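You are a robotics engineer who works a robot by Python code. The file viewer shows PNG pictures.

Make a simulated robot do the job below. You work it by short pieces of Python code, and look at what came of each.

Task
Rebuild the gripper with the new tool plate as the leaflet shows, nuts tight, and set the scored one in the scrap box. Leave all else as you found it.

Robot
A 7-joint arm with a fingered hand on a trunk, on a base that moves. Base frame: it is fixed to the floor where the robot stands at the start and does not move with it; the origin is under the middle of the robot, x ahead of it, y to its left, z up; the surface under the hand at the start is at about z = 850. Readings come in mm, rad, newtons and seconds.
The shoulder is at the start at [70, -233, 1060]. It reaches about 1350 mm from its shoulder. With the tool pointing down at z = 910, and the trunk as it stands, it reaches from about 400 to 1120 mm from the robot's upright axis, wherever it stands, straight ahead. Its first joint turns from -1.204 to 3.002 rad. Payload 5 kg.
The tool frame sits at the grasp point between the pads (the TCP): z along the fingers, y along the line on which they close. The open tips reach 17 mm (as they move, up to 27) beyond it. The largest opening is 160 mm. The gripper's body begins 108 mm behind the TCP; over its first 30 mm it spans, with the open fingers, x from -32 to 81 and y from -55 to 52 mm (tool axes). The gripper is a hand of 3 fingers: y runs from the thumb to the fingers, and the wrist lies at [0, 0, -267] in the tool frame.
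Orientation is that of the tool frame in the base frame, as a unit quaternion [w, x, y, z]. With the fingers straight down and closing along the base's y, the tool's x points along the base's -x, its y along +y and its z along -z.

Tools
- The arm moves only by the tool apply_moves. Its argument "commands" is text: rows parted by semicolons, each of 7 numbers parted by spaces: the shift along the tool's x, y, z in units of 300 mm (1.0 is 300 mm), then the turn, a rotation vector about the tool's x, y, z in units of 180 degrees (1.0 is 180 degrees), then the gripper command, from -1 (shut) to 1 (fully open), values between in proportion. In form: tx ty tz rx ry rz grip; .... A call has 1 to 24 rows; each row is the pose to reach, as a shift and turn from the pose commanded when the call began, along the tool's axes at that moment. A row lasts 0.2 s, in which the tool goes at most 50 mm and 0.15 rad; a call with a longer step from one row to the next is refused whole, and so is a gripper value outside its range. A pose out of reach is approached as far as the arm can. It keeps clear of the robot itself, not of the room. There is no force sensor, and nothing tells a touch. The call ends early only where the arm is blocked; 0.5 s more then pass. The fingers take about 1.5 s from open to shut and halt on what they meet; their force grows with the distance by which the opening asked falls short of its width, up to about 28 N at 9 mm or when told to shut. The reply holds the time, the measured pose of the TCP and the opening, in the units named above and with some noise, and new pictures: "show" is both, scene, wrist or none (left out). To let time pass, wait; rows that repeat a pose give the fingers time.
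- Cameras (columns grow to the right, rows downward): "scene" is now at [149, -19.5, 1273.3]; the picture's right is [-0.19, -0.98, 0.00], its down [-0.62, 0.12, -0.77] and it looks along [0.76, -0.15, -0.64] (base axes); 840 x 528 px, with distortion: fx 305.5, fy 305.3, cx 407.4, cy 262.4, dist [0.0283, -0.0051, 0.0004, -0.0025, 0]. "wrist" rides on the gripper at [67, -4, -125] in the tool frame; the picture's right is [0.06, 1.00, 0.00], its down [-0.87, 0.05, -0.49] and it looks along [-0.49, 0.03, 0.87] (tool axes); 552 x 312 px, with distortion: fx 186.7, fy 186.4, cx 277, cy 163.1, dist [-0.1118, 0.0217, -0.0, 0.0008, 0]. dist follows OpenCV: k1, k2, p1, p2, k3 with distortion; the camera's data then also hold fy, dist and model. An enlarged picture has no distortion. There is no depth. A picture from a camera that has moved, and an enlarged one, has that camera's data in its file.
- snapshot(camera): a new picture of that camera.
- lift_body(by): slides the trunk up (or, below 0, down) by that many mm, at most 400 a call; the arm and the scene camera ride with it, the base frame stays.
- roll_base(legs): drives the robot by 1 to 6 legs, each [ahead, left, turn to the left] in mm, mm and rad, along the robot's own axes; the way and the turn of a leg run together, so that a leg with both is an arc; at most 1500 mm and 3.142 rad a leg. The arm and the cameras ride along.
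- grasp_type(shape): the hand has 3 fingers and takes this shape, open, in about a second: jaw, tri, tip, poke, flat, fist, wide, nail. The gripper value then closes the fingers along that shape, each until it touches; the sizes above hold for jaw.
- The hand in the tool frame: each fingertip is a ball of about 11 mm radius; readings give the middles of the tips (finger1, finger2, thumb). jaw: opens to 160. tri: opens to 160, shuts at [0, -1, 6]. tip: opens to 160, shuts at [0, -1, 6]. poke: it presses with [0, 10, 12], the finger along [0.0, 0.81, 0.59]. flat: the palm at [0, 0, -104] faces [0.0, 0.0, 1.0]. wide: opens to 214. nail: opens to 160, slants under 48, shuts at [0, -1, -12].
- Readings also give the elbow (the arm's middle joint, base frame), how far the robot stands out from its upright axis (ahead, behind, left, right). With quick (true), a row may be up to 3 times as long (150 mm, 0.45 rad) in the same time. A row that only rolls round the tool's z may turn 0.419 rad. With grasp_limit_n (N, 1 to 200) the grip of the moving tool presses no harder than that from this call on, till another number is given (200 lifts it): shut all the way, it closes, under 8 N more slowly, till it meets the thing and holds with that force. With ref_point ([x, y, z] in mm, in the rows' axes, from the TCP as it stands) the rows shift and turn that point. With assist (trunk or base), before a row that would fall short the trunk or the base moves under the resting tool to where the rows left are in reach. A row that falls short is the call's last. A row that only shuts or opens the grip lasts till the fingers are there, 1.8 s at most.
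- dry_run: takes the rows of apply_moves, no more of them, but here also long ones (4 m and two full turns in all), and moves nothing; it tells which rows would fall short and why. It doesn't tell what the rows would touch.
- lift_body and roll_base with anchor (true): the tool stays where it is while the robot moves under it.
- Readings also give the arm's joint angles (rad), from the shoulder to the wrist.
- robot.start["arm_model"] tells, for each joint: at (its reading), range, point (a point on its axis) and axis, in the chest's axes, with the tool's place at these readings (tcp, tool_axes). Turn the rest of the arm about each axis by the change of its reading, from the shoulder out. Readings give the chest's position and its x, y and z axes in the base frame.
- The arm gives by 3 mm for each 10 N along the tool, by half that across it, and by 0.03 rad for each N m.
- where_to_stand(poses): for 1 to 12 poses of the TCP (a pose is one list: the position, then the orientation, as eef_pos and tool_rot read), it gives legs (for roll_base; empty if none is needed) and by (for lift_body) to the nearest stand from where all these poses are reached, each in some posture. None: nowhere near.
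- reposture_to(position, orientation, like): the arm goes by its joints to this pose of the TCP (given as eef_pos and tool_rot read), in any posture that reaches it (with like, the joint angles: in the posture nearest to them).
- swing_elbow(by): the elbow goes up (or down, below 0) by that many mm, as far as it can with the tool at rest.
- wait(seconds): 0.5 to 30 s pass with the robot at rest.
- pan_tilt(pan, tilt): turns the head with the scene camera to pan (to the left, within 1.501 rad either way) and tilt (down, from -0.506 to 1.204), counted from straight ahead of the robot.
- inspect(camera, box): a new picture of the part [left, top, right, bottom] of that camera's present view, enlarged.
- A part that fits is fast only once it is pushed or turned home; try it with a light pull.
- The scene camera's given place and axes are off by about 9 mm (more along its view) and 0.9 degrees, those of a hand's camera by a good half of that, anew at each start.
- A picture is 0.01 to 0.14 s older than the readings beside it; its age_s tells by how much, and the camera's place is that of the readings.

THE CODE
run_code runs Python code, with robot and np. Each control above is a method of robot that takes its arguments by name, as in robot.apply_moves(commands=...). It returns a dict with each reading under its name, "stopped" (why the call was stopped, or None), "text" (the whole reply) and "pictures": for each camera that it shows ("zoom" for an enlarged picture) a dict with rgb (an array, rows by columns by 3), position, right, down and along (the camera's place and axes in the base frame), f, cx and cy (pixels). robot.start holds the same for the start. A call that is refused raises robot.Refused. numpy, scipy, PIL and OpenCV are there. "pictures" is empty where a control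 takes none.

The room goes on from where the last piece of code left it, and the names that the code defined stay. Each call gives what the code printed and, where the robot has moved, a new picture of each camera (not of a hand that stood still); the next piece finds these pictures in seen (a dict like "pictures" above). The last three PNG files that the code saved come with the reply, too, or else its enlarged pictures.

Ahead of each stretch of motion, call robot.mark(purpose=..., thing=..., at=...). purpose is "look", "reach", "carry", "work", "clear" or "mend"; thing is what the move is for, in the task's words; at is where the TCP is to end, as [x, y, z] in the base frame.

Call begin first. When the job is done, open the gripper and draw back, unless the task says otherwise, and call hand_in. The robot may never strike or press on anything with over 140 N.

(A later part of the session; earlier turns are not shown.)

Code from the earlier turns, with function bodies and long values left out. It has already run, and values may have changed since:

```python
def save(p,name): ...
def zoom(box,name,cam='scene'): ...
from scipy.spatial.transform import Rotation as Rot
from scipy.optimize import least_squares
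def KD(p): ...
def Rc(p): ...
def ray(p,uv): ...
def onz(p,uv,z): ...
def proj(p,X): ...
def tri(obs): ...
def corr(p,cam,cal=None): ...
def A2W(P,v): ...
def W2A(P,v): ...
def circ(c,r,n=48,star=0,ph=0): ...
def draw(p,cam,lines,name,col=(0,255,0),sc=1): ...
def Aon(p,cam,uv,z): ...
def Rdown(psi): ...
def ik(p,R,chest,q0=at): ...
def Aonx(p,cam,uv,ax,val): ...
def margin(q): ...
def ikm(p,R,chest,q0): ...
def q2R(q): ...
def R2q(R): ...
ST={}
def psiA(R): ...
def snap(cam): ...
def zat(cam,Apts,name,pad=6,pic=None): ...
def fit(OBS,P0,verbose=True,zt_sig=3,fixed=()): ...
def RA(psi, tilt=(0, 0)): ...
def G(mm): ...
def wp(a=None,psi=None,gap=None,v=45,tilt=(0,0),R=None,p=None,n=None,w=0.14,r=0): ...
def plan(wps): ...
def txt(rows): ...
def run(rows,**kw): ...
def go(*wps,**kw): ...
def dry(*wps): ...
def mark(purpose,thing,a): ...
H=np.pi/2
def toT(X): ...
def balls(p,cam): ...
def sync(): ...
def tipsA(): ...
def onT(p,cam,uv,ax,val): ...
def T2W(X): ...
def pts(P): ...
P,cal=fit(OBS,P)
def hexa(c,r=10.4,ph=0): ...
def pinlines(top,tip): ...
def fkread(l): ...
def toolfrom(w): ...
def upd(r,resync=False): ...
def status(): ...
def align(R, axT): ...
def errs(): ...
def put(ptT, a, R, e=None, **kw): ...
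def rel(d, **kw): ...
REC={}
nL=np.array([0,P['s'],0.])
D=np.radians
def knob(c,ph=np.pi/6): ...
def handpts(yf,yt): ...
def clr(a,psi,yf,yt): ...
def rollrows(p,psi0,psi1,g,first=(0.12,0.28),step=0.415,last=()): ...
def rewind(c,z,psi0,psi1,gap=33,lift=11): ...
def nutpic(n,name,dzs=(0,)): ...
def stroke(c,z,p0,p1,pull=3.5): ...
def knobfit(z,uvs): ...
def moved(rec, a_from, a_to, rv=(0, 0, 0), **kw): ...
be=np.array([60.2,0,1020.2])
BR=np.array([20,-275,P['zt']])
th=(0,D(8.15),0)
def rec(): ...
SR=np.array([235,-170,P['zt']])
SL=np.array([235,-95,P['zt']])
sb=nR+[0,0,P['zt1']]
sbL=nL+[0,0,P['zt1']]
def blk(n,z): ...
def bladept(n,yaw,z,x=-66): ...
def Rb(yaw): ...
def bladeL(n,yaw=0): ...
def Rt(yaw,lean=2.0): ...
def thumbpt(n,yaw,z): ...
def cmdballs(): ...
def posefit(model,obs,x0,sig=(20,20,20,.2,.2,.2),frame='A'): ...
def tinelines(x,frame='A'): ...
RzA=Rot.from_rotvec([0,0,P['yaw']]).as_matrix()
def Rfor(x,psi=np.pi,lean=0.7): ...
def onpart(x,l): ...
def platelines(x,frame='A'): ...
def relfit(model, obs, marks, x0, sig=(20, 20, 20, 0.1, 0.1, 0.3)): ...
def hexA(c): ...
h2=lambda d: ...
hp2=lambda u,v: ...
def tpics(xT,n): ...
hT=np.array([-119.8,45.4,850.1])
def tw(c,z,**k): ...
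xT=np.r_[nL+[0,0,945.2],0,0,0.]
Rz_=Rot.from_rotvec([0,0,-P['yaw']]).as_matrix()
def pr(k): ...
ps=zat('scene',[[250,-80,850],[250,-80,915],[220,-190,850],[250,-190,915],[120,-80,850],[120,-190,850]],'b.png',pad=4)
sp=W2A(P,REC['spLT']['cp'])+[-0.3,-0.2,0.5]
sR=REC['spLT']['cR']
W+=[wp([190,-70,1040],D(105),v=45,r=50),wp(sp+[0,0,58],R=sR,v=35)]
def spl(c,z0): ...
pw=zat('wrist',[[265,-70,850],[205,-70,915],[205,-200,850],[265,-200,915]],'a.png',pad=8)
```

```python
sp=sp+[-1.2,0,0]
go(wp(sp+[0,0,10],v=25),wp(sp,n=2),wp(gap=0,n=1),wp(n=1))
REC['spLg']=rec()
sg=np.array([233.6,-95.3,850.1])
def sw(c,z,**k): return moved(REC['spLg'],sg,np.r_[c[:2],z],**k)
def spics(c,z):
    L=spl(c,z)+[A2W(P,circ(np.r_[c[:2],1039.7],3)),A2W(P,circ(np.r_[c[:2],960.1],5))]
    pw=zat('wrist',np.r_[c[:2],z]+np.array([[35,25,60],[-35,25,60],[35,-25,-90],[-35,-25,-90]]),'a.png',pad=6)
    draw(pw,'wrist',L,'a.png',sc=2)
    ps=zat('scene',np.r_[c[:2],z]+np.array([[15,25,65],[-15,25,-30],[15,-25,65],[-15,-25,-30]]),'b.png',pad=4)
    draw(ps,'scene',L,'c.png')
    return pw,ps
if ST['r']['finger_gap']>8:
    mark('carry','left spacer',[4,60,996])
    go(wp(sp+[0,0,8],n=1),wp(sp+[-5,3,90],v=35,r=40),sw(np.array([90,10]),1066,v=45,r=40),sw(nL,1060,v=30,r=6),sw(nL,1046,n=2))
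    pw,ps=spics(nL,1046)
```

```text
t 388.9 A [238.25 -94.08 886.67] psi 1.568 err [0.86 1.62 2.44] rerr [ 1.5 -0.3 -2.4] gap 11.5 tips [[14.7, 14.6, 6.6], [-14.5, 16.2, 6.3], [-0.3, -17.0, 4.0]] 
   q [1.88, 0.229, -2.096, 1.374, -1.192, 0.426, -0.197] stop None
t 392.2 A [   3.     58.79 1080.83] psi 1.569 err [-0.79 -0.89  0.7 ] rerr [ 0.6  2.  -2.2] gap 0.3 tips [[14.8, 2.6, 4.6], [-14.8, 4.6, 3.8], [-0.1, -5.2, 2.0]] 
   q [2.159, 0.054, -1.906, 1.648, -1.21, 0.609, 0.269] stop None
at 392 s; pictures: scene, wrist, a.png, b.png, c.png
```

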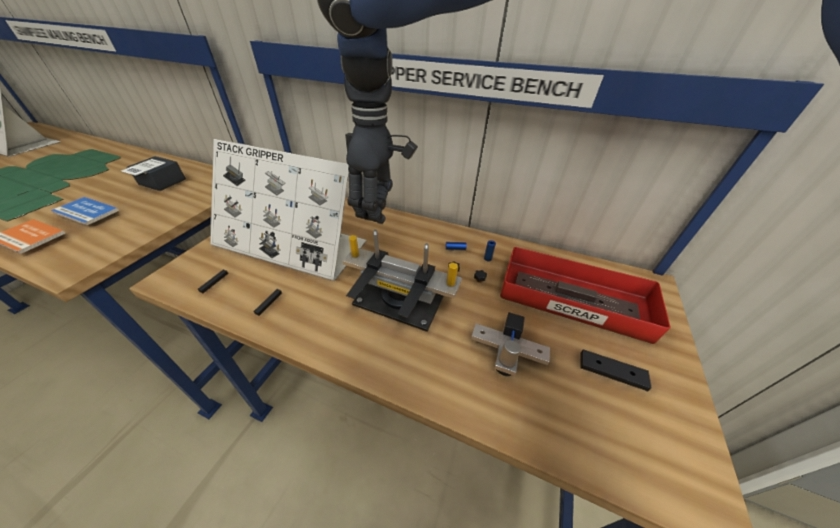

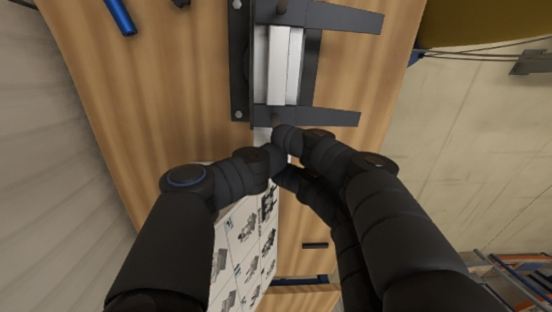

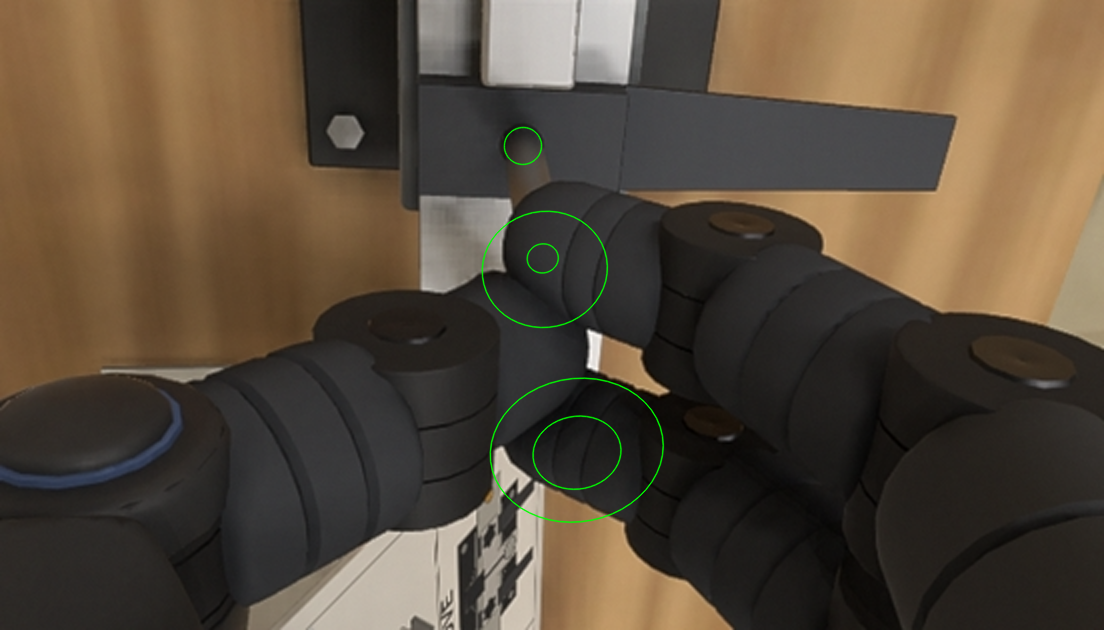

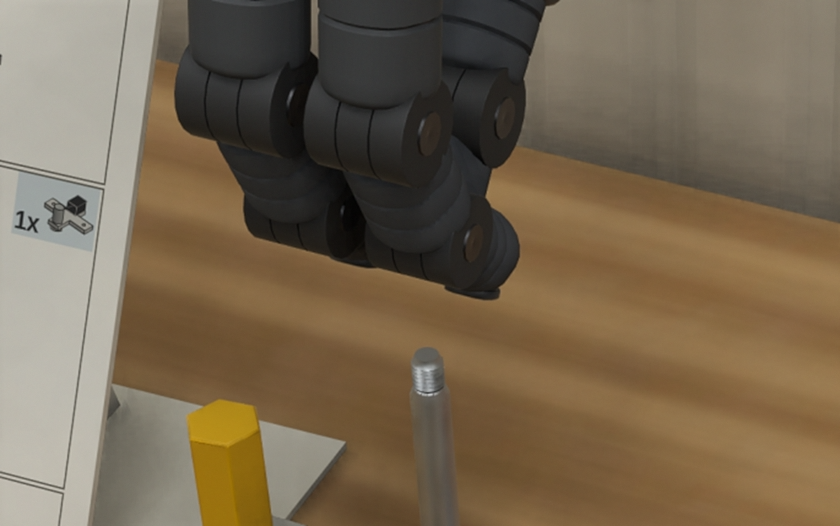

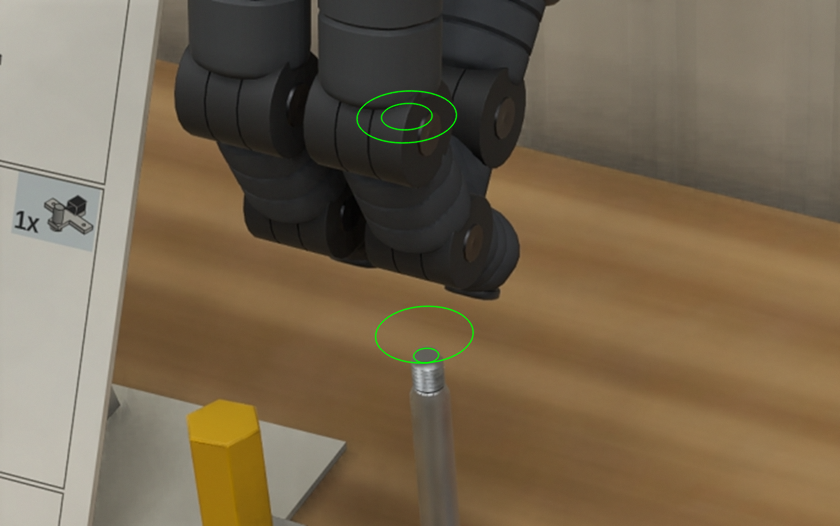

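```python
ps=zat('scene',[[280,-20,850],[280,-20,915],[220,-190,850],[250,-190,915],[120,-60,850],[120,-190,850]],'b.png',pad=4)
pw=zoom([70,0,220,60],'a.png','wrist')
ps2=zoom([435,228,480,260],'c.png','scene')
```

```text
at 392 s; pictures: b.png, a.png, c.png
```

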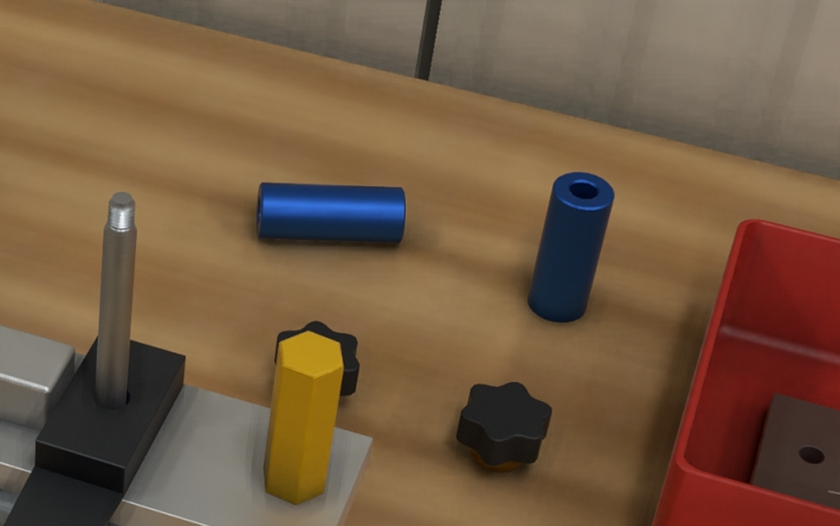

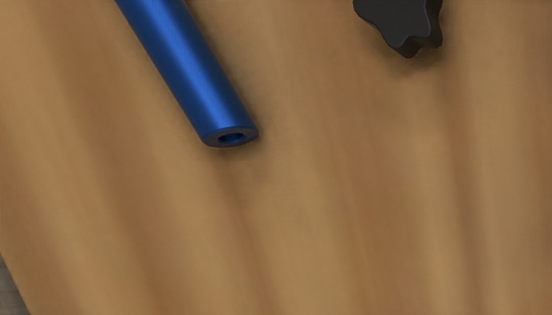

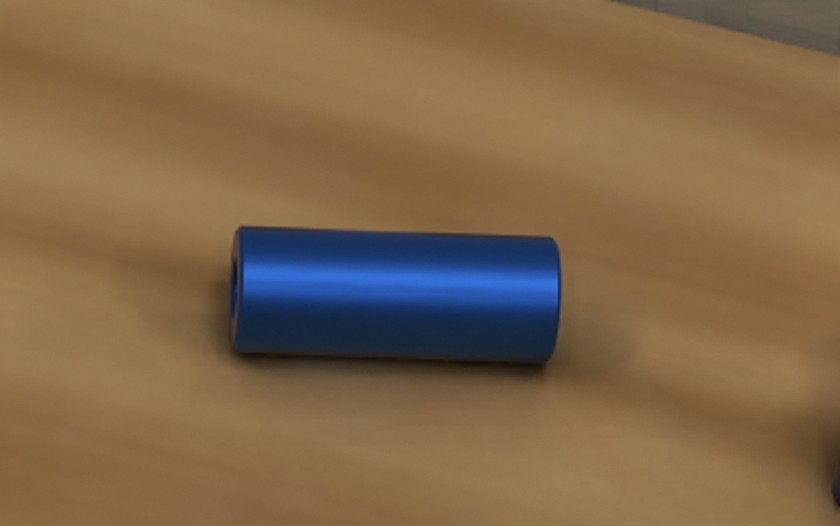

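```python
zc=850.1+11.8
e1=Aon(ps2,'scene',(236,289),zc); e2=Aon(ps2,'scene',(553,300),zc); print(e1,e2,np.linalg.norm(e2-e1))
print('wrist end',Aon(pw,'wrist',(230,137),zc))
cS=(e1+e2)/2; ax=(e2-e1)/np.linalg.norm(e2-e1); psiS=np.pi+np.arctan2(ax[1],ax[0]); print(cS,np.degrees(psiS))
def cyl(c,ax,R=11.8,L=60):
    u=np.cross(ax,[0,0,1.]) if abs(ax[2])<.9 else np.cross(ax,[1.,0,0]); u/=np.linalg.norm(u); v=np.cross(ax,u); t=np.linspace(0,2*np.pi,33)[:,None]
    return [c+s*L/2*ax+r*(np.cos(t)*u+np.sin(t)*v) for s in(-1,1) for r in (R,5.75)]
draw(ps2,'scene',[A2W(P,l) for l in cyl(cS,ax)],'c.png')
def RH(yaw,pitch=np.pi/2):   # hand pitched up from psi=180 so that it points along +a turned by yaw
    return RzA@Rot.from_rotvec([0,0,yaw]).as_matrix()@Rot.from_rotvec([0,-pitch,0]).as_matrix()@RzA.T@RA(np.pi)
print((RzA.T@RH(0)).round(2))
from scipy.spatial.transform import Rotation as Rot_
def quat(R): q=Rot_.from_matrix(R).as_quat(); return [q[3],q[0],q[1],q[2]]
for yw in (0,20,40):
    print(yw,robot.where_to_stand(poses=[list(A2W(P,nL+[0,0,z]))+quat(RH(D(yw))) for z in (990,1085)])['text'][:300])
print(ST['r']['elbow'] if 'elbow' in ST['r'] else ST['r'].keys())
am=robot.start['arm_model']; print(am)
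```

```text
[228.95 -44.46 861.9 ] [ 249.86 -100.42  861.9 ] 59.73812862258058
wrist end [230.18 -43.67 861.9 ]
[239.4  -72.44 861.9 ] 110.48724967064071
[[ 0. -0.  1.]
 [-0. -1.  0.]
 [ 1. -0. -0.]]
0 legs: [[-75.0, 75.0, 0.0]]
by: 200.0
20 legs: []
by: 100.0
40 legs: []
by: 0.0
[374.1, -227.0, 1534.1]
{'at': [2.14815, -0.04782, -1.56207, 1.7085, -1.46067, 0.56426, 1.79053], 'range': [[-1.15192, 2.96706], [-0.40143, 2.56563], [-2.56563, 2.56563], [0.03491, 2.51327], [-1.46608, 1.46608], [-2.00713, 2.00713], [-3.00197, 3.00197]], 'point': [[65.6, -144.5, 0.9], [65.6, -232.5, 1.0], [206.2, -224.3, 93.4], [532.7, -167.8, 308.4], [496.2, 256.1, 288.5], [545.9, 267.0, 209.2], [546.4, 266.9, 154.2]], 'axis': [[0.0, -1.0, 0.0007], [0.5493, -0.0006, -0.8356], [0.8347, 0.0482, 0.5486], [-0.5489, -0.0081, 0.8358], [0.8206, 0.1849, 0.5407], [-0.2182, 0.9759, -0.0024], [0.0075, -0.0008, -1.0]], 'slides': [False, False, False, False, False, False, False], 'tcp': [547.9, 266.8, -57.5], 'tool_axes': [[-1.0, -0.0004, -0.0075], [-0.0004, 1.0, -0.0008], [0.0075, -0.0008, -1.0]]}
at 392 s; pictures: scene, wrist, c.png
```

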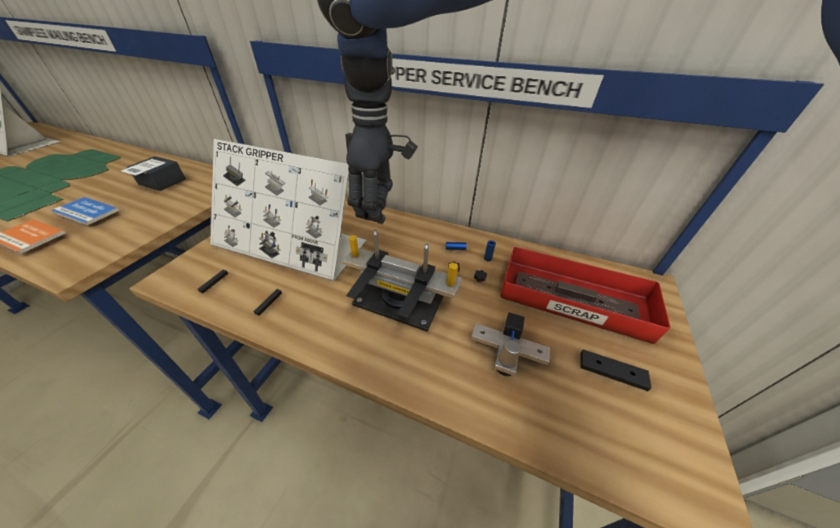

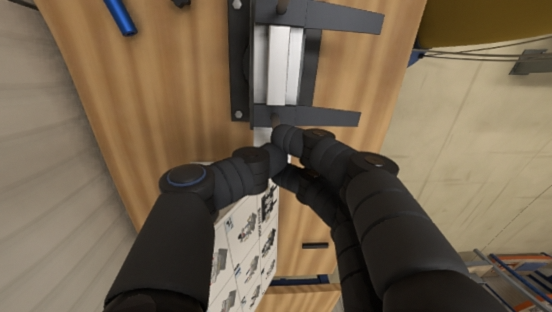

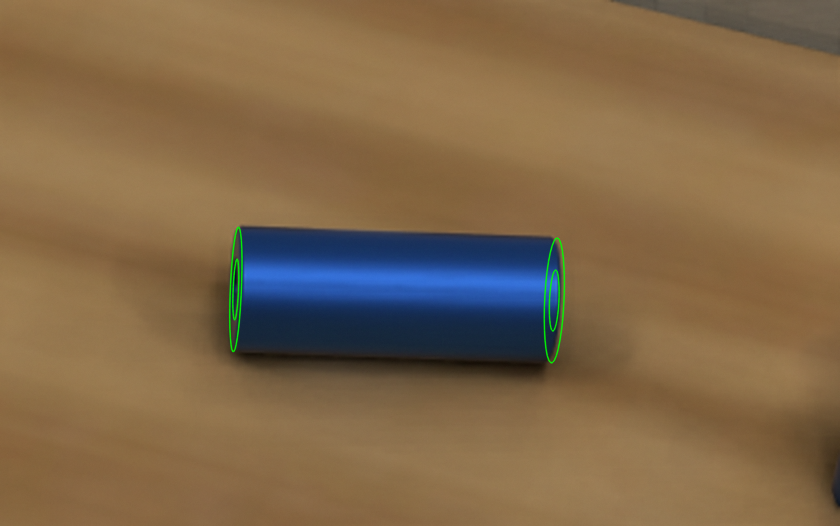

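```python
import dis
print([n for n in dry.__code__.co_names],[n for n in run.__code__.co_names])
def dry2(poses):
    p0,R0=ST['cp'],ST['cR']; s=[]
    for a,R in poses:
        d=R0.T@(A2W(P,a)-p0)/300; rv=Rot.from_matrix(R0.T@R).as_rotvec()/np.pi
        s.append(' '.join('%.4f'%v for v in np.r_[d,rv,0]))
    return robot.dry_run(commands='; '.join(s))['text']
Rpk=RA(psiS)
for yw in (20,30,40,50):
    ps_=[(cS+[0,0,150],Rpk),(cS+[0,0,6],Rpk),(np.array([200,-40,1050]),RA(D(140))),(np.array([120,10,1120]),RH(D(yw-10),D(25))),(np.array([40,50,1120]),RH(D(yw),D(60))),(nL+[0,0,1100],RH(D(yw))),(nL+[0,0,1050],RH(D(yw))),(nL+[0,0,1000],RH(D(yw)))]
    print(yw,dry2(ps_)); print()
```

```text
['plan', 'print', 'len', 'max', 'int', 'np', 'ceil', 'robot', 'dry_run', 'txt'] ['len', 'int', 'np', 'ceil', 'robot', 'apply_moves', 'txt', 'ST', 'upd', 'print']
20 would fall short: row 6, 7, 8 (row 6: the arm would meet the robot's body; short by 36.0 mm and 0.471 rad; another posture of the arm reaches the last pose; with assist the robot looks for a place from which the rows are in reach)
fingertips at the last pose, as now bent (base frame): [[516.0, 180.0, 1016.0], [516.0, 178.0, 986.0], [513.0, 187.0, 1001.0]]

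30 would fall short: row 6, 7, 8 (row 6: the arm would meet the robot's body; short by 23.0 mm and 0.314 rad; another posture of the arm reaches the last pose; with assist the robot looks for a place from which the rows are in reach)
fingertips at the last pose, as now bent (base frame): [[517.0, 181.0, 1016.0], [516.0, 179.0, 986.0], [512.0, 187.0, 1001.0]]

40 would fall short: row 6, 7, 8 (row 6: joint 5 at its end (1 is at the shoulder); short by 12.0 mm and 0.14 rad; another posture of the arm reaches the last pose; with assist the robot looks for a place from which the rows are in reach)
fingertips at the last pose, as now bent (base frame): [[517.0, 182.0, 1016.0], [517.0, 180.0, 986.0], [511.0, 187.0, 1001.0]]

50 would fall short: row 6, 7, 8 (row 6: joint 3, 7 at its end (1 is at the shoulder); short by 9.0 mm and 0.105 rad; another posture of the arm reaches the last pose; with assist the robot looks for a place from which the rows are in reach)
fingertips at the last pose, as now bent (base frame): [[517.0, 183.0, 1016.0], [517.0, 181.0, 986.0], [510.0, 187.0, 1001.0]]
at 392 s; pictures: scene, wrist
```

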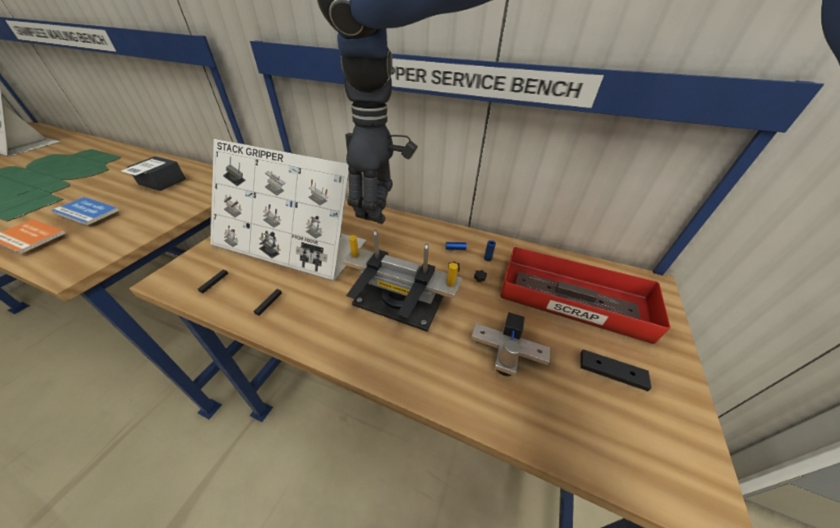

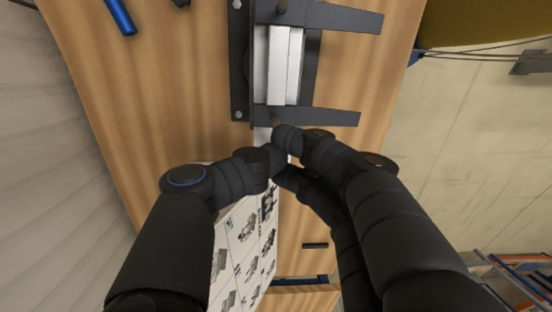

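```python
r=ST['r']; print([k for k in r.keys()]); print(r['text'][:1500])
for yw in (55,60,70,80,90,105):
    ps_=[(cS+[0,0,150],Rpk),(cS+[0,0,6],Rpk),(np.array([200,-40,1050]),RA(D(150))),(np.array([120,10,1120]),RH(D(yw-20),D(20))),(np.array([40,50,1120]),RH(D(yw),D(55))),(nL+[0,0,1100],RH(D(yw))),(nL+[0,0,1050],RH(D(yw))),(nL+[0,0,1000],RH(D(yw)))]
    print(yw,dry2(ps_).split('\n')[0]); print()
```

```text
['stopped', 'text', 'time', 'eef_pos', 'tool_rot', 'finger_gap', 'shape', 'fingertips', 'joint angles', 'elbow', "joints allow a turn about the tool's z of", 'trunk travel left (down, up)', 'robot x, y, heading', 'stands out', 'chest position', 'chest axes', 'head pan, tilt', 'pictures']
time: 392.2
eef_pos: [514.0, 181.0, 1079.7]
tool_rot: [-0.017, -0.619, 0.785, 0.021]
finger_gap: 0.3
shape: jaw
fingertips: [[14.8, 2.6, 4.6], [-14.8, 4.6, 3.8], [-0.1, -5.2, 2.0]]
joint angles: [2.159, 0.054, -1.906, 1.648, -1.21, 0.609, 0.269]
elbow: [374.1, -227.0, 1534.1]
joints allow a turn about the tool's z of: [2.793, -3.665]
trunk travel left (down, up): [-620.0, 320.0]
robot x, y, heading: [-171.2, -3.5, 0.006]
stands out: [757.0, 280.0, 280.0, 318.0]
chest position: [-167.4, -1.2, 1229.3]
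chest axes: [[1.0, 0.0034, -0.005], [-0.0034, 1.0, 0.0014], [0.005, -0.0014, 1.0]]
head pan, tilt: [0.152, 0.721]
55 would fall short: row 6, 7, 8 (row 6: joint 3, 7 at its end (1 is at the shoulder); short by 9.0 mm and 0.122 rad; another posture of the arm reaches the last pose; with assist the robot looks for a place from which the rows are in reach)

60 would fall short: row 6, 7, 8 (row 6: joint 3, 7 at its end (1 is at the shoulder); short by 9.0 mm and 0.122 rad; another posture of the arm reaches the last pose; with assist the robot looks for a place from which the rows are in reach)

70 would fall short: row 6, 7, 8 (row 6: joint 3, 7 at its end (1 is at the shoulder); short by 9.0 mm and 0.14 rad; another posture of the arm reaches the last pose; with assist the robot looks for a place from which the rows are in reach)

80 would fall short: row 6, 7, 8 (row 6: joint 3, 7 at its end (1 is at the shoulder); short by 9.0 mm and 0.192 rad; another posture of the arm reaches the last pose; with assist the robot looks for a place from which the rows are in reach)

90 would fall short: row 5 (row 5: joint 5, 7 at its end (1 is at the shoulder); short by 2.0 mm and 0.07 rad; another posture of the arm reaches the last pose; with assist the robot looks for a place from which the rows are in reach)

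105 every row is in reach
at 392 s; pictures: scene, wrist
```

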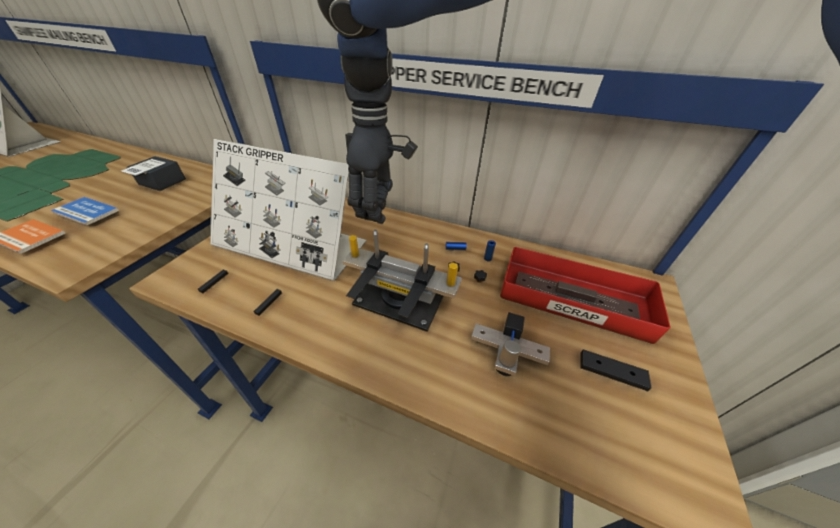

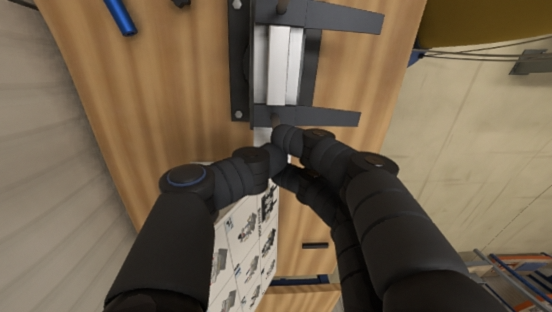

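```python
q0=np.array(am['at']); rng=np.array(am['range']); pts=np.array(am['point']); axs=np.array(am['axis']); axs/=np.linalg.norm(axs,axis=1)[:,None]
T0=np.array(am['tool_axes']).T
def fk(q,dz=0,dxy=(0,0)):
    R=np.eye(3); t=np.zeros(3); J=[]
    for i in range(7):
        J.append(R@pts[i]+t)
        Ri=Rot.from_rotvec(axs[i]*(q[i]-q0[i])).as_matrix(); ti=pts[i]-Ri@pts[i]
        t=R@ti+t; R=R@Ri
    C=np.array(ST['r']['chest axes']).T; c=np.array(ST['r']['chest position'])+[dxy[0],dxy[1],dz]
    return c+C@(R@np.array(am['tcp'])+t), C@R@T0, [c+C@j for j in J]
qn=np.array(ST['r']['joint angles']); p_,R_,J=fk(qn); print(p_-ST['p'],Rot.from_matrix(R_@ST['R'].T).as_rotvec(),J[3])
def ik(a,R,qi,dz=0,dxy=(0,0),wm=1.0):
    pt=A2W(P,a); mid=rng.mean(1); half=(rng[:,1]-rng[:,0])/2
    def res(q):
        p,Rq,_=fk(q,dz,dxy); return np.r_[(p-pt),300*Rot.from_matrix(Rq@R.T).as_rotvec(),wm*((q-mid)/half)**5]
    s=least_squares(res,np.clip(qi,rng[:,0]+1e-3,rng[:,1]-1e-3),bounds=(rng[:,0],rng[:,1]))
    return s.x,np.linalg.norm(s.fun[:6]),np.min(np.minimum(s.x-rng[:,0],rng[:,1]-s.x))
rs=np.random.RandomState(0)
flip=Rot.from_rotvec([0,0,np.pi]).as_matrix()
for up in (1,0):
  for yw in (0,20,40,60,105,120,135):
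    R=RH(D(yw)) if up else RH(D(yw))@flip
    sols=[]
    for k in range(8):
        q,e,m=ik(nL+[0,0,1050],R,qn if k==0 else rs.uniform(rng[:,0],rng[:,1]))
        if e<1 and not any(np.abs(q-s[0]).max()<.3 for s in sols): sols.append((q,m))
    for q,m in sols: print('up' if up else 'down',yw,q.round(2),'margin %.2f'%m,'elbow',fk(q)[2][3].round())
```

```text
[-4.27  0.45  2.53] [-0.   -0.01 -0.  ] [ 374.26 -226.84 1531.22]
up 0 [ 0.19 -0.4  -1.03  2.    1.37 -0.18  0.71] margin 0.00 elbow [ 12.  16. 738.]
up 20 [ 1.43  0.2  -1.75  2.22 -0.51 -1.98 -2.51] margin 0.03 elbow [ 451. -307. 1145.]
up 40 [ 1.77  0.17 -2.01  2.29 -1.   -1.68 -1.71] margin 0.22 elbow [ 451. -294. 1324.]
up 60 [ 0.29  0.16 -0.55  2.29 -0.42 -0.75  2.16] margin 0.23 elbow [  88. -305.  704.]
up 105 [ 0.64  0.35 -0.52  1.93 -0.99  0.19  2.52] margin 0.48 elbow [ 243. -409.  820.]
up 120 [ 0.83  0.41 -0.72  1.75 -0.99  0.52  2.46] margin 0.47 elbow [ 305. -434.  895.]
up 120 [ 1.85  0.39 -2.47  1.76  0.89  0.56 -3.  ] margin 0.00 elbow [ 416. -425. 1345.]
up 135 [ 1.06  0.42 -1.    1.56 -0.99  0.88  2.37] margin 0.48 elbow [ 368. -433.  992.]
up 135 [ 1.74  0.37 -2.33  1.57  0.89  0.91 -2.89] margin 0.11 elbow [ 430. -408. 1293.]
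down 0 [ 0.19 -0.4  -1.03  2.    1.37 -0.18 -2.43] margin 0.00 elbow [ 12.  16. 738.]
down 20 [ 1.54  0.18 -1.88  2.22 -0.31 -1.97  0.58] margin 0.04 elbow [ 458. -296. 1200.]
down 20 [ 0.22 -0.21 -1.02  2.19  1.18 -0.55 -2.34] margin 0.20 elbow [ 36. -87. 704.]
down 40 [ 1.77  0.17 -2.01  2.29 -1.   -1.68  1.44] margin 0.22 elbow [ 450. -294. 1325.]
down 40 [ 0.48  0.19 -1.12  2.29  0.89 -0.89 -1.74] margin 0.22 elbow [ 169. -305.  741.]
down 60 [ 0.85  0.58 -1.29  2.29  0.25 -0.74 -0.75] margin 0.22 elbow [ 276. -509.  915.]
down 60 [ 0.45  0.36 -0.77  2.29 -0.17 -0.74 -0.89] margin 0.22 elbow [ 155. -404.  758.]
down 105 [ 0.84  0.57 -0.9   1.95 -0.59  0.29 -0.49] margin 0.56 elbow [ 279. -511.  921.]
down 120 [ 1.03  0.57 -1.09  1.78 -0.58  0.63 -0.51] margin 0.73 elbow [ 330. -505.  991.]
down 135 [ 1.19  0.5  -1.25  1.6  -0.66  0.96 -0.61] margin 0.80 elbow [ 378. -467. 1049.]
at 392 s; pictures: none, as the robot has not moved
```

```python
def RK(yaw,pitch=np.pi/2):  # hand turned to psi=yaw, then tipped toward its camera side by pitch
    return RA(yaw)@Rot.from_rotvec([0,-pitch,0]).as_matrix()
print((RzA.T@RK(D(135))).round(2))
for yw in (125,135,145):
    ps_=[(cS+[0,0,150],Rpk),(cS+[0,0,6],Rpk),(cS+[-5,5,120],Rpk),(np.array([190,-30,1060]),RK(D(118),D(25))),(np.array([110,20,1110]),RK(D(yw-5),D(58))),(nL+[10,0,1105],RK(D(yw))),(nL+[0,0,1050],RK(D(yw))),(nL+[0,0,1000],RK(D(yw))),(nL+[50,-50,1010],RK(D(yw))),(np.array([140,-80,1070]),RK(D(115),D(50))),(np.array([234,-170,990]),RA(H))]
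    print(yw,dry2(ps_).split('\n')[0]); print()
q=qn
for a,R in ps_[:8]:
    q,e,m=ik(a,R,q,wm=0.01); print(q.round(2),round(e,2),fk(q)[2][3].round())
```

```text
[[ 0.   -0.71 -0.71]
 [-0.   -0.71  0.71]
 [-1.    0.   -0.  ]]
125 every row is in reach

135 every row is in reach

145 every row is in reach

[ 2.07  0.16 -2.18  1.36 -1.17  0.58 -0.53] 0.0 [ 401. -293. 1477.]
[ 1.86  0.19 -2.12  1.35 -1.15  0.38 -0.53] 0.0 [ 439. -305. 1370.]
[ 2.02  0.17 -2.15  1.37 -1.17  0.53 -0.51] 0.0 [ 411. -295. 1455.]
[ 1.97  0.38 -1.92  1.46 -1.03  0.67 -0.58] 0.0 [ 397. -406. 1427.]
[ 1.79  0.41 -1.75  1.36 -0.89  1.12 -0.82] 0.0 [ 419. -420. 1337.]
[ 1.35  0.43 -1.35  1.47 -0.7   1.2  -0.63] 0.0 [ 414. -432. 1120.]
[ 1.3   0.42 -1.38  1.47 -0.74  1.18 -0.72] 0.0 [ 410. -429. 1096.]
[ 1.28  0.41 -1.43  1.42 -0.75  1.19 -0.81] 0.0 [ 409. -421. 1081.]
at 392 s; pictures: scene, wrist
```

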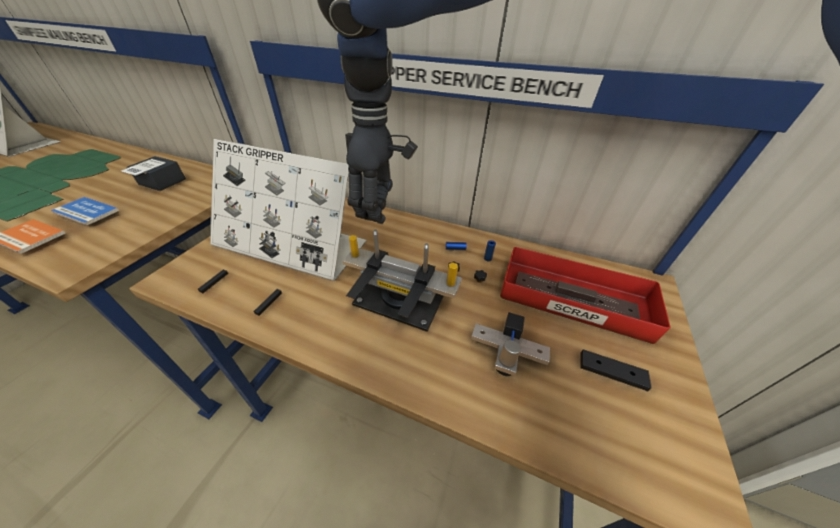

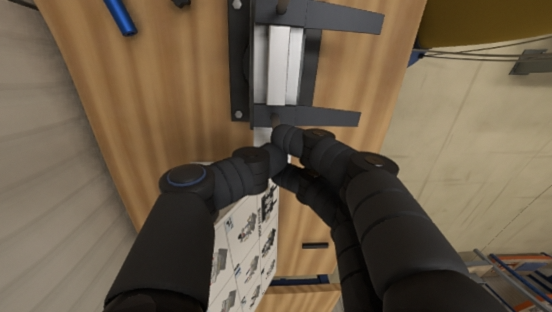

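```python
Rpk=RA(psiS)@Rot.from_rotvec([-0.018,0,0]).as_matrix(); print((RzA.T@Rpk)[:,1:])
gp=np.r_[(cS-7*ax)[:2]+[1,-0.5],867.6]
mark('mend','left spacer',gp)
W=[wp([70,25,1075],gap=20,v=40,r=40),wp(gp+[-15,8,130],R=Rpk,gap=42,v=45,r=40),wp(gp+[0,0,40],v=35)]
go(*W)
pw=zat('wrist',[cS+[40,45,0],cS+[-40,45,0],cS+[40,-45,0],cS+[-40,-45,0]],'a.png',pad=8)
draw(pw,'wrist',[A2W(P,l) for l in cyl(cS,ax)],'a.png',sc=2)
print(toT(A2W(P,cS)))
```

```text
[[-0.94 -0.02]
 [-0.35 -0.01]
 [ 0.02 -1.  ]]
t 394.7 A [238.11 -67.66 909.87] psi 1.924 err [ 0.15 -1.27  2.27] rerr [ 4.5 -3.3 -4.4] gap 40.6 tips [[14.8, 30.6, 6.9], [-15.3, 31.0, 7.2], [-0.4, -32.2, 5.0]] 
   q [1.969, 0.155, -2.21, 1.384, -1.079, 0.494, -0.466] stop None
[ 5.09 -0.2  47.96]
at 395 s; pictures: scene, wrist, a.png
```

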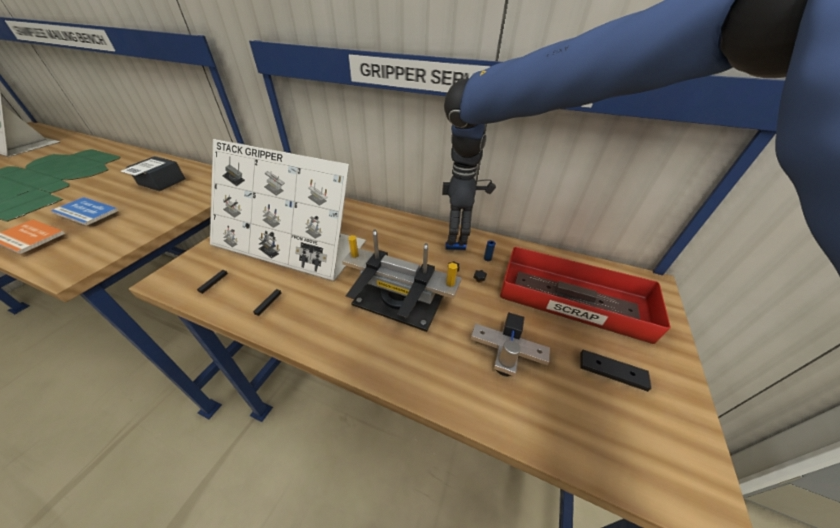

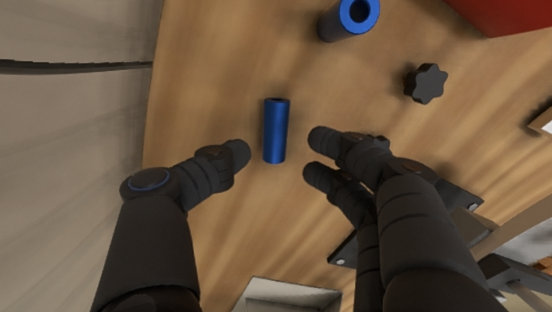

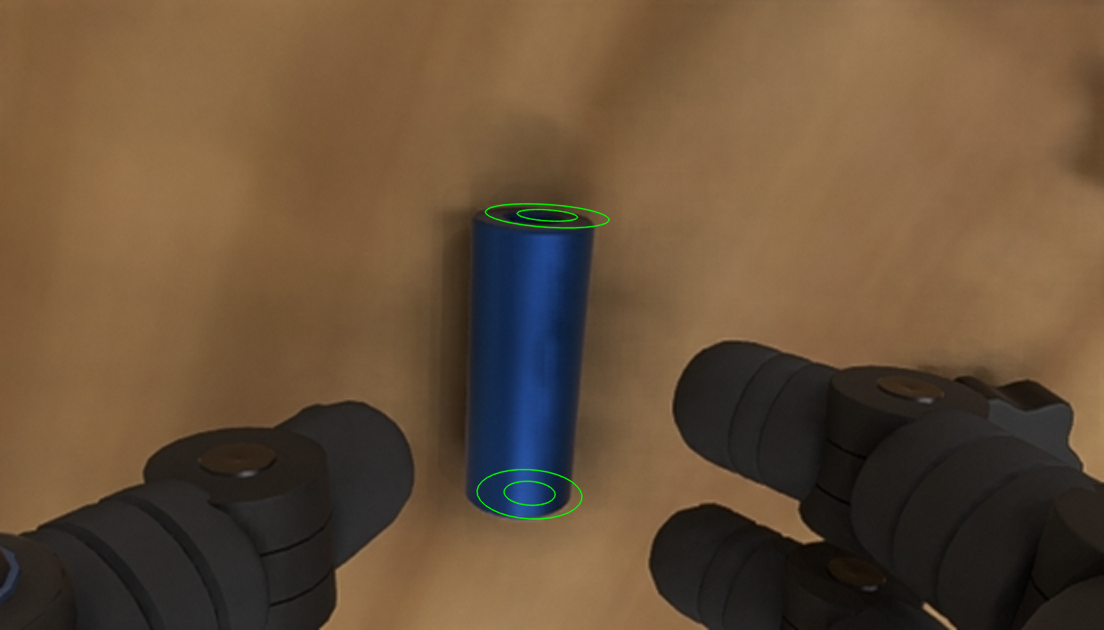

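```python
gp=gp+np.r_[2*np.array([.94,.35])-1.5*ax[:2],0]
go(wp(gp+[0,0,9],gap=36,v=20),wp(gp,n=2),wp(gap=0,n=1),wp(n=1),grasp_limit_n=16)
REC['spLy']=rec(); print(tipsA())
go(wp(gp+[0,0,5],n=1),wp(gp+[0,0,16],n=2))
cS2=cS+np.r_[2.6*np.array([.94,.35])-.7*ax[:2],16]
pw=zat('wrist',[cS2+[40,45,0],cS2+[-40,45,0],cS2+[40,-45,0],cS2+[-40,-45,0]],'a.png',pad=8)
draw(pw,'wrist',[A2W(P,l) for l in cyl(cS2,ax)],'a.png',sc=2)
ps=zat('scene',[cS2+[40,45,30],cS2+[-40,45,-20],cS2+[40,-45,30],cS2+[-40,-45,-20]],'b.png',pad=4)
draw(ps,'scene',[A2W(P,l) for l in cyl(cS2,ax)],'b.png')
```

```text
t 397.0 A [239.03 -64.11 869.27] psi 1.925 err [-0.28  0.17  1.67] rerr [ 3.7 -5.  -3.4] gap 19.2 tips [[14.6, 19.0, 5.7], [-15.3, 19.2, 6.0], [-0.5, -20.5, 3.9]] 
   q [1.918, 0.145, -2.217, 1.363, -1.056, 0.459, -0.466] stop None
[[226.2  -84.41 863.77]
 [215.64 -56.44 863.53]
 [258.03 -56.54 865.13]]
t 398.0 A [239.44 -62.48 885.85] psi 1.924 err [0.14 1.8  2.25] rerr [ 5.2 -5.3 -4.9] gap 19.0 tips [[14.6, 19.0, 5.7], [-15.3, 19.2, 6.0], [-0.5, -20.5, 3.9]] 
   q [1.936, 0.147, -2.208, 1.368, -1.07, 0.471, -0.468] stop None
at 398 s; pictures: scene, wrist, a.png, b.png
```

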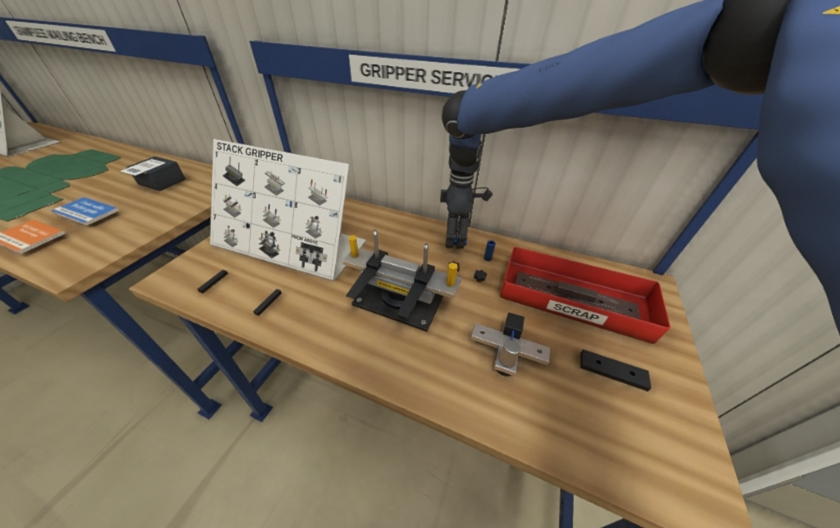

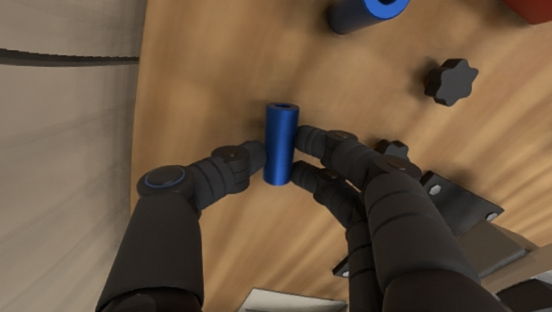

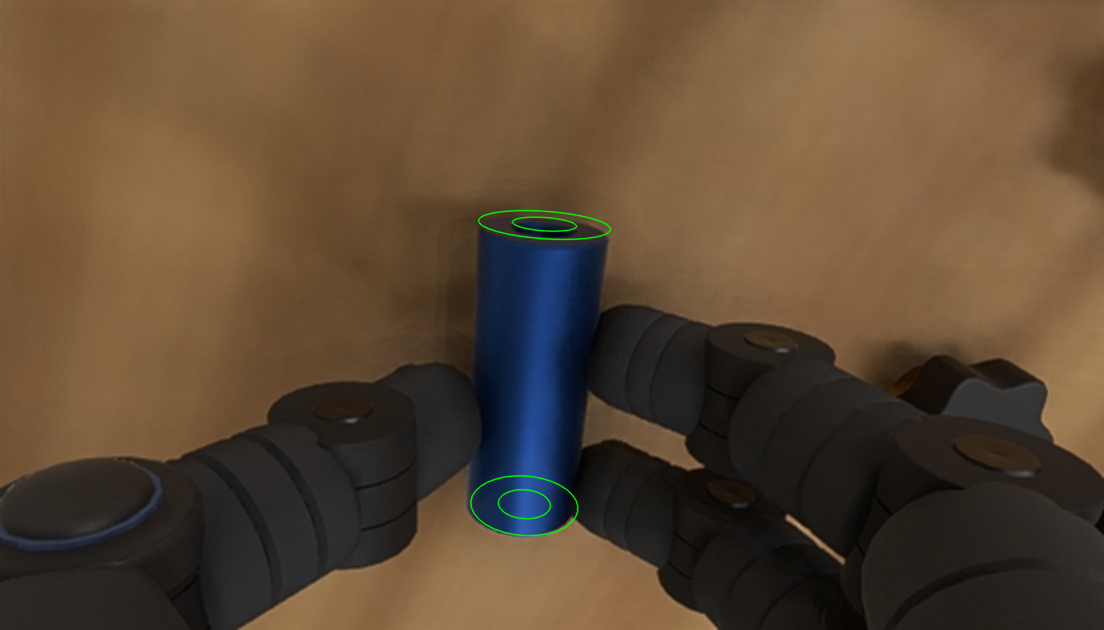

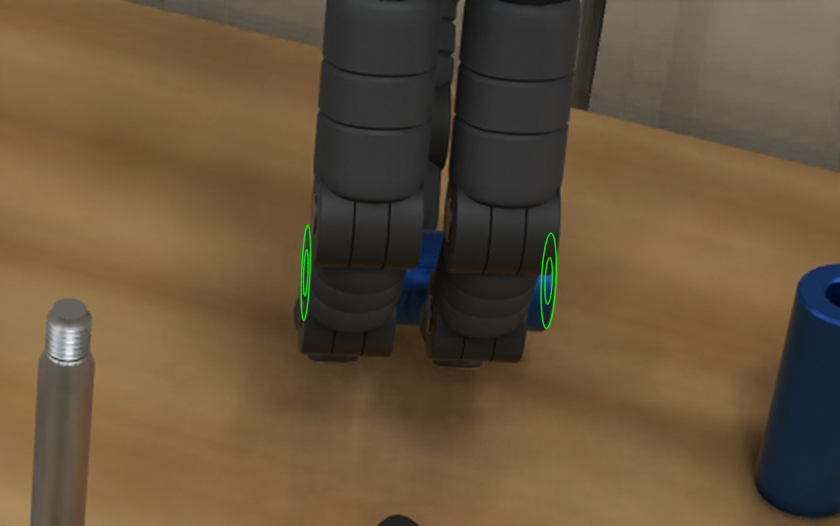

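```python
cT=toT(A2W(P,cS2+np.r_[.4*np.array([.94,.35])-.7*ax[:2],0])); aT=ST['R'].T@(RzA@ax); print(cT,aT)
botT=cT+30*aT
RK0=align(RK(D(135)),aT)
w1=put(botT,nL+[0,0,1062],RK0); a1=W2A(P,w1['p']); print(a1)
W=[wp(gp+[-4,4,90],v=25,r=30),wp([185,-25,1060],R=RK(D(118),D(25)),v=35,r=40),wp([100,25,1112],R=RK(D(130),D(60)),v=35,r=30),wp(a1+[10,-4,12],R=RK0,v=30,r=6),wp(a1,n=2)]
dry(*W); go(*W); print(ST['r']['elbow'])
def vpics(c,z):
    L=spl(c,z)+[A2W(P,circ(np.r_[c[:2],1039.7],3)),A2W(P,circ(np.r_[c[:2],1029],5))]
    pw=zat('wrist',np.r_[c[:2],z]+np.array([[25,25,65],[-25,-25,65],[25,25,-50],[-25,-25,-50]]),'a.png',pad=6)
    draw(pw,'wrist',L,'a.png',sc=2)
    ps=zat('scene',np.r_[c[:2],z]+np.array([[15,25,65],[-15,25,-40],[15,-25,65],[-15,-25,-40]]),'b.png',pad=4)
    draw(ps,'scene',L,'c.png')
    return pw,ps
pw,ps=vpics(nL,1062)
```

```text
[7.95 0.39 7.94] [ 1. -0. -0.]
[   5.93   54.75 1099.92]
18 rows
every row is in reach
fingertips at the last pose, as now bent (base frame): [[496.0, 171.0, 1086.0], [496.0, 171.0, 1116.0], [530.0, 189.0, 1101.0]]
t 402.2 A [   7.03   54.45 1099.51] psi 2.351 err [ 1.1  -0.31 -0.41] rerr [ 3.6  0.1 -5.7] gap 19.0 tips [[14.6, 19.0, 5.7], [-15.3, 19.2, 6.0], [-0.5, -20.5, 3.9]] 
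   q [1.323, 0.543, -1.395, 1.651, -0.387, 0.986, -0.38] stop None
[385.0, -490.4, 1111.7]
at 402 s; pictures: scene, wrist, a.png, b.png, c.png
```

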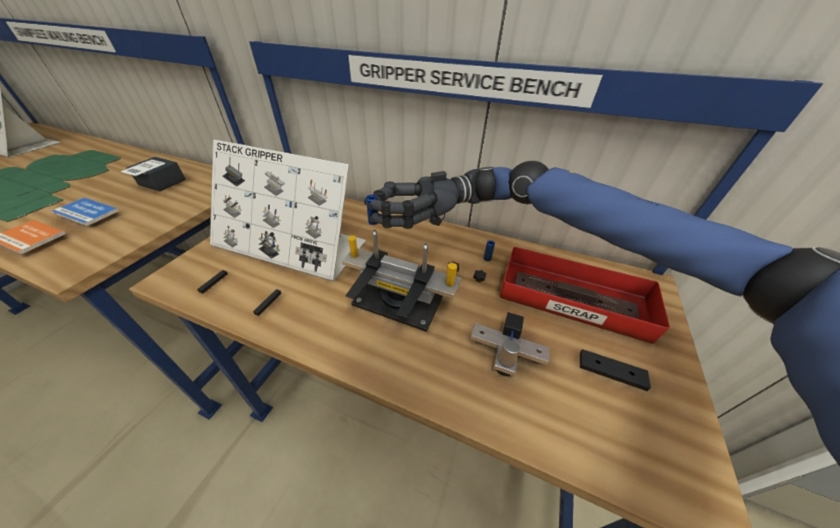

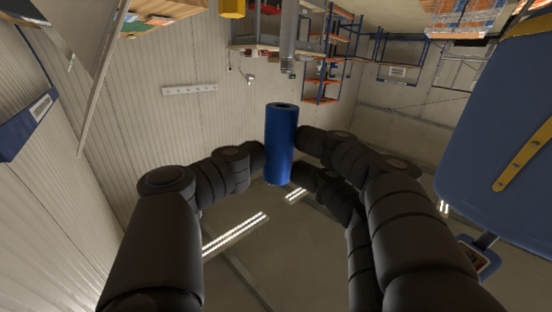

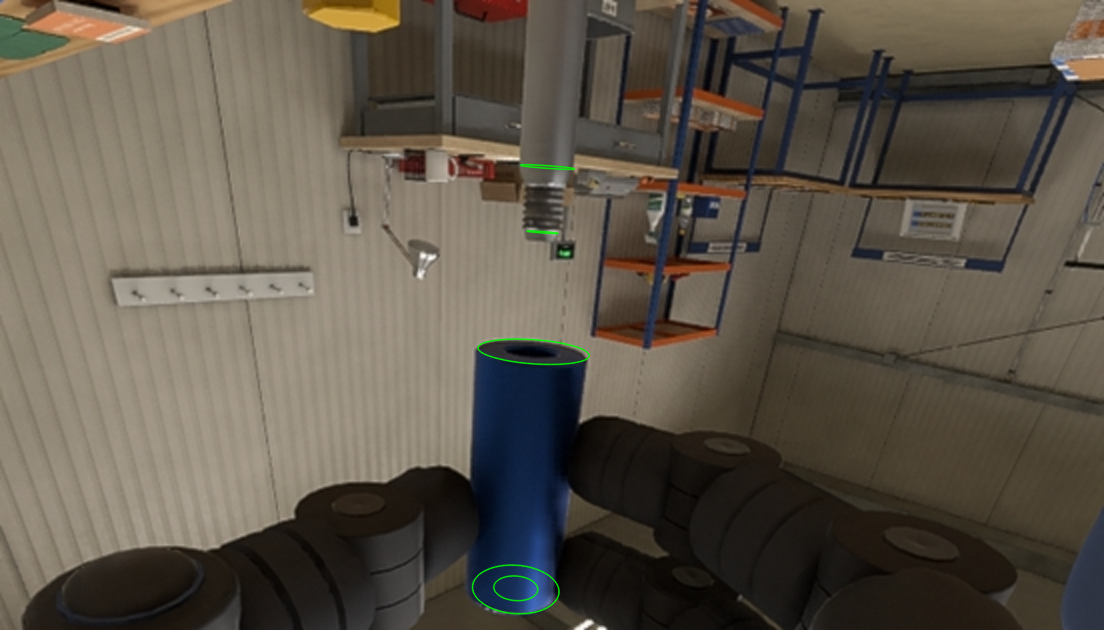

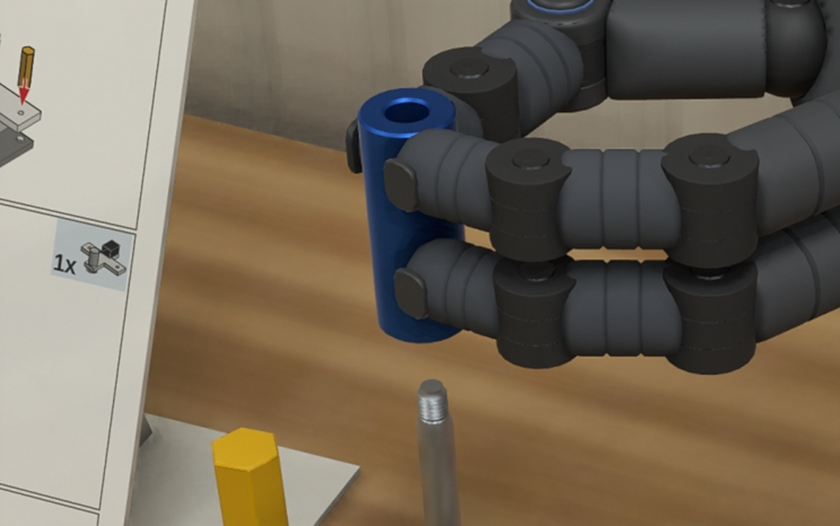

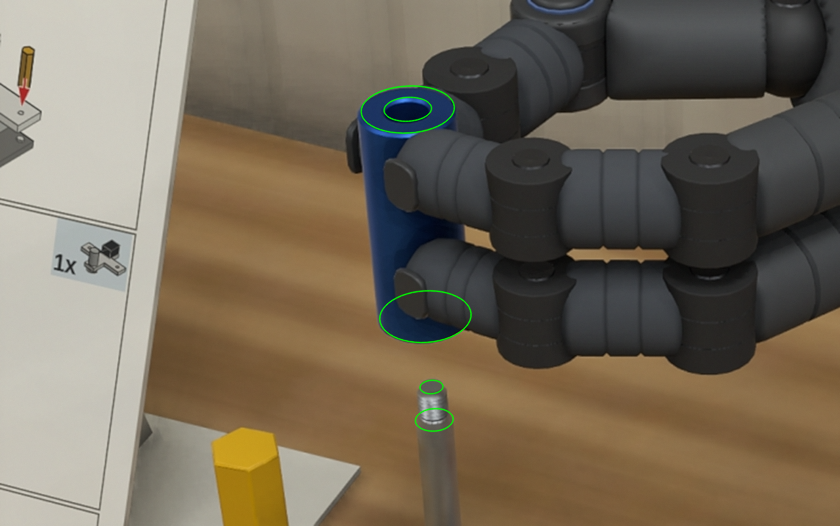

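```python
az=lambda z,**k: wp(a1+[0.2,-0.2,z-1062],**k)
go(az(1044,v=12),az(1032,n=2),az(1020,n=2))
e=W2A(P,ST['p'])-W2A(P,ST['cp']); print(ST['r']['elbow'])
if e[2]<2.0:
    go(az(985,v=12)); print(ST['r']['elbow'])
pw,ps=vpics(nL,985)
ps=zat('scene',[[0,130,940],[0,130,1050],[100,-130,900],[100,-130,1080]],'b.png',pad=4)
```

```text
t 403.9 A [   7.04   53.67 1057.63] psi 2.350 err [ 0.91 -0.88 -0.29] rerr [ 4.5  1.7 -6.1] gap 19.0 tips [[14.6, 19.0, 5.7], [-15.3, 19.2, 6.0], [-0.5, -20.5, 3.9]] 
   q [1.309, 0.541, -1.452, 1.634, -0.358, 0.997, -0.422] stop None
[384.7, -487.0, 1105.6]
t 404.8 A [   6.99   52.96 1023.68] psi 2.351 err [ 0.86 -1.59  0.76] rerr [ 3.7  0.8 -5.4] gap 19.0 tips [[14.6, 19.0, 5.7], [-15.3, 19.2, 6.0], [-0.5, -20.5, 3.9]] 
   q [1.288, 0.532, -1.485, 1.609, -0.354, 1.007, -0.468] stop None
[383.2, -484.7, 1094.2]
at 405 s; pictures: scene, wrist, a.png, c.png, b.png
```

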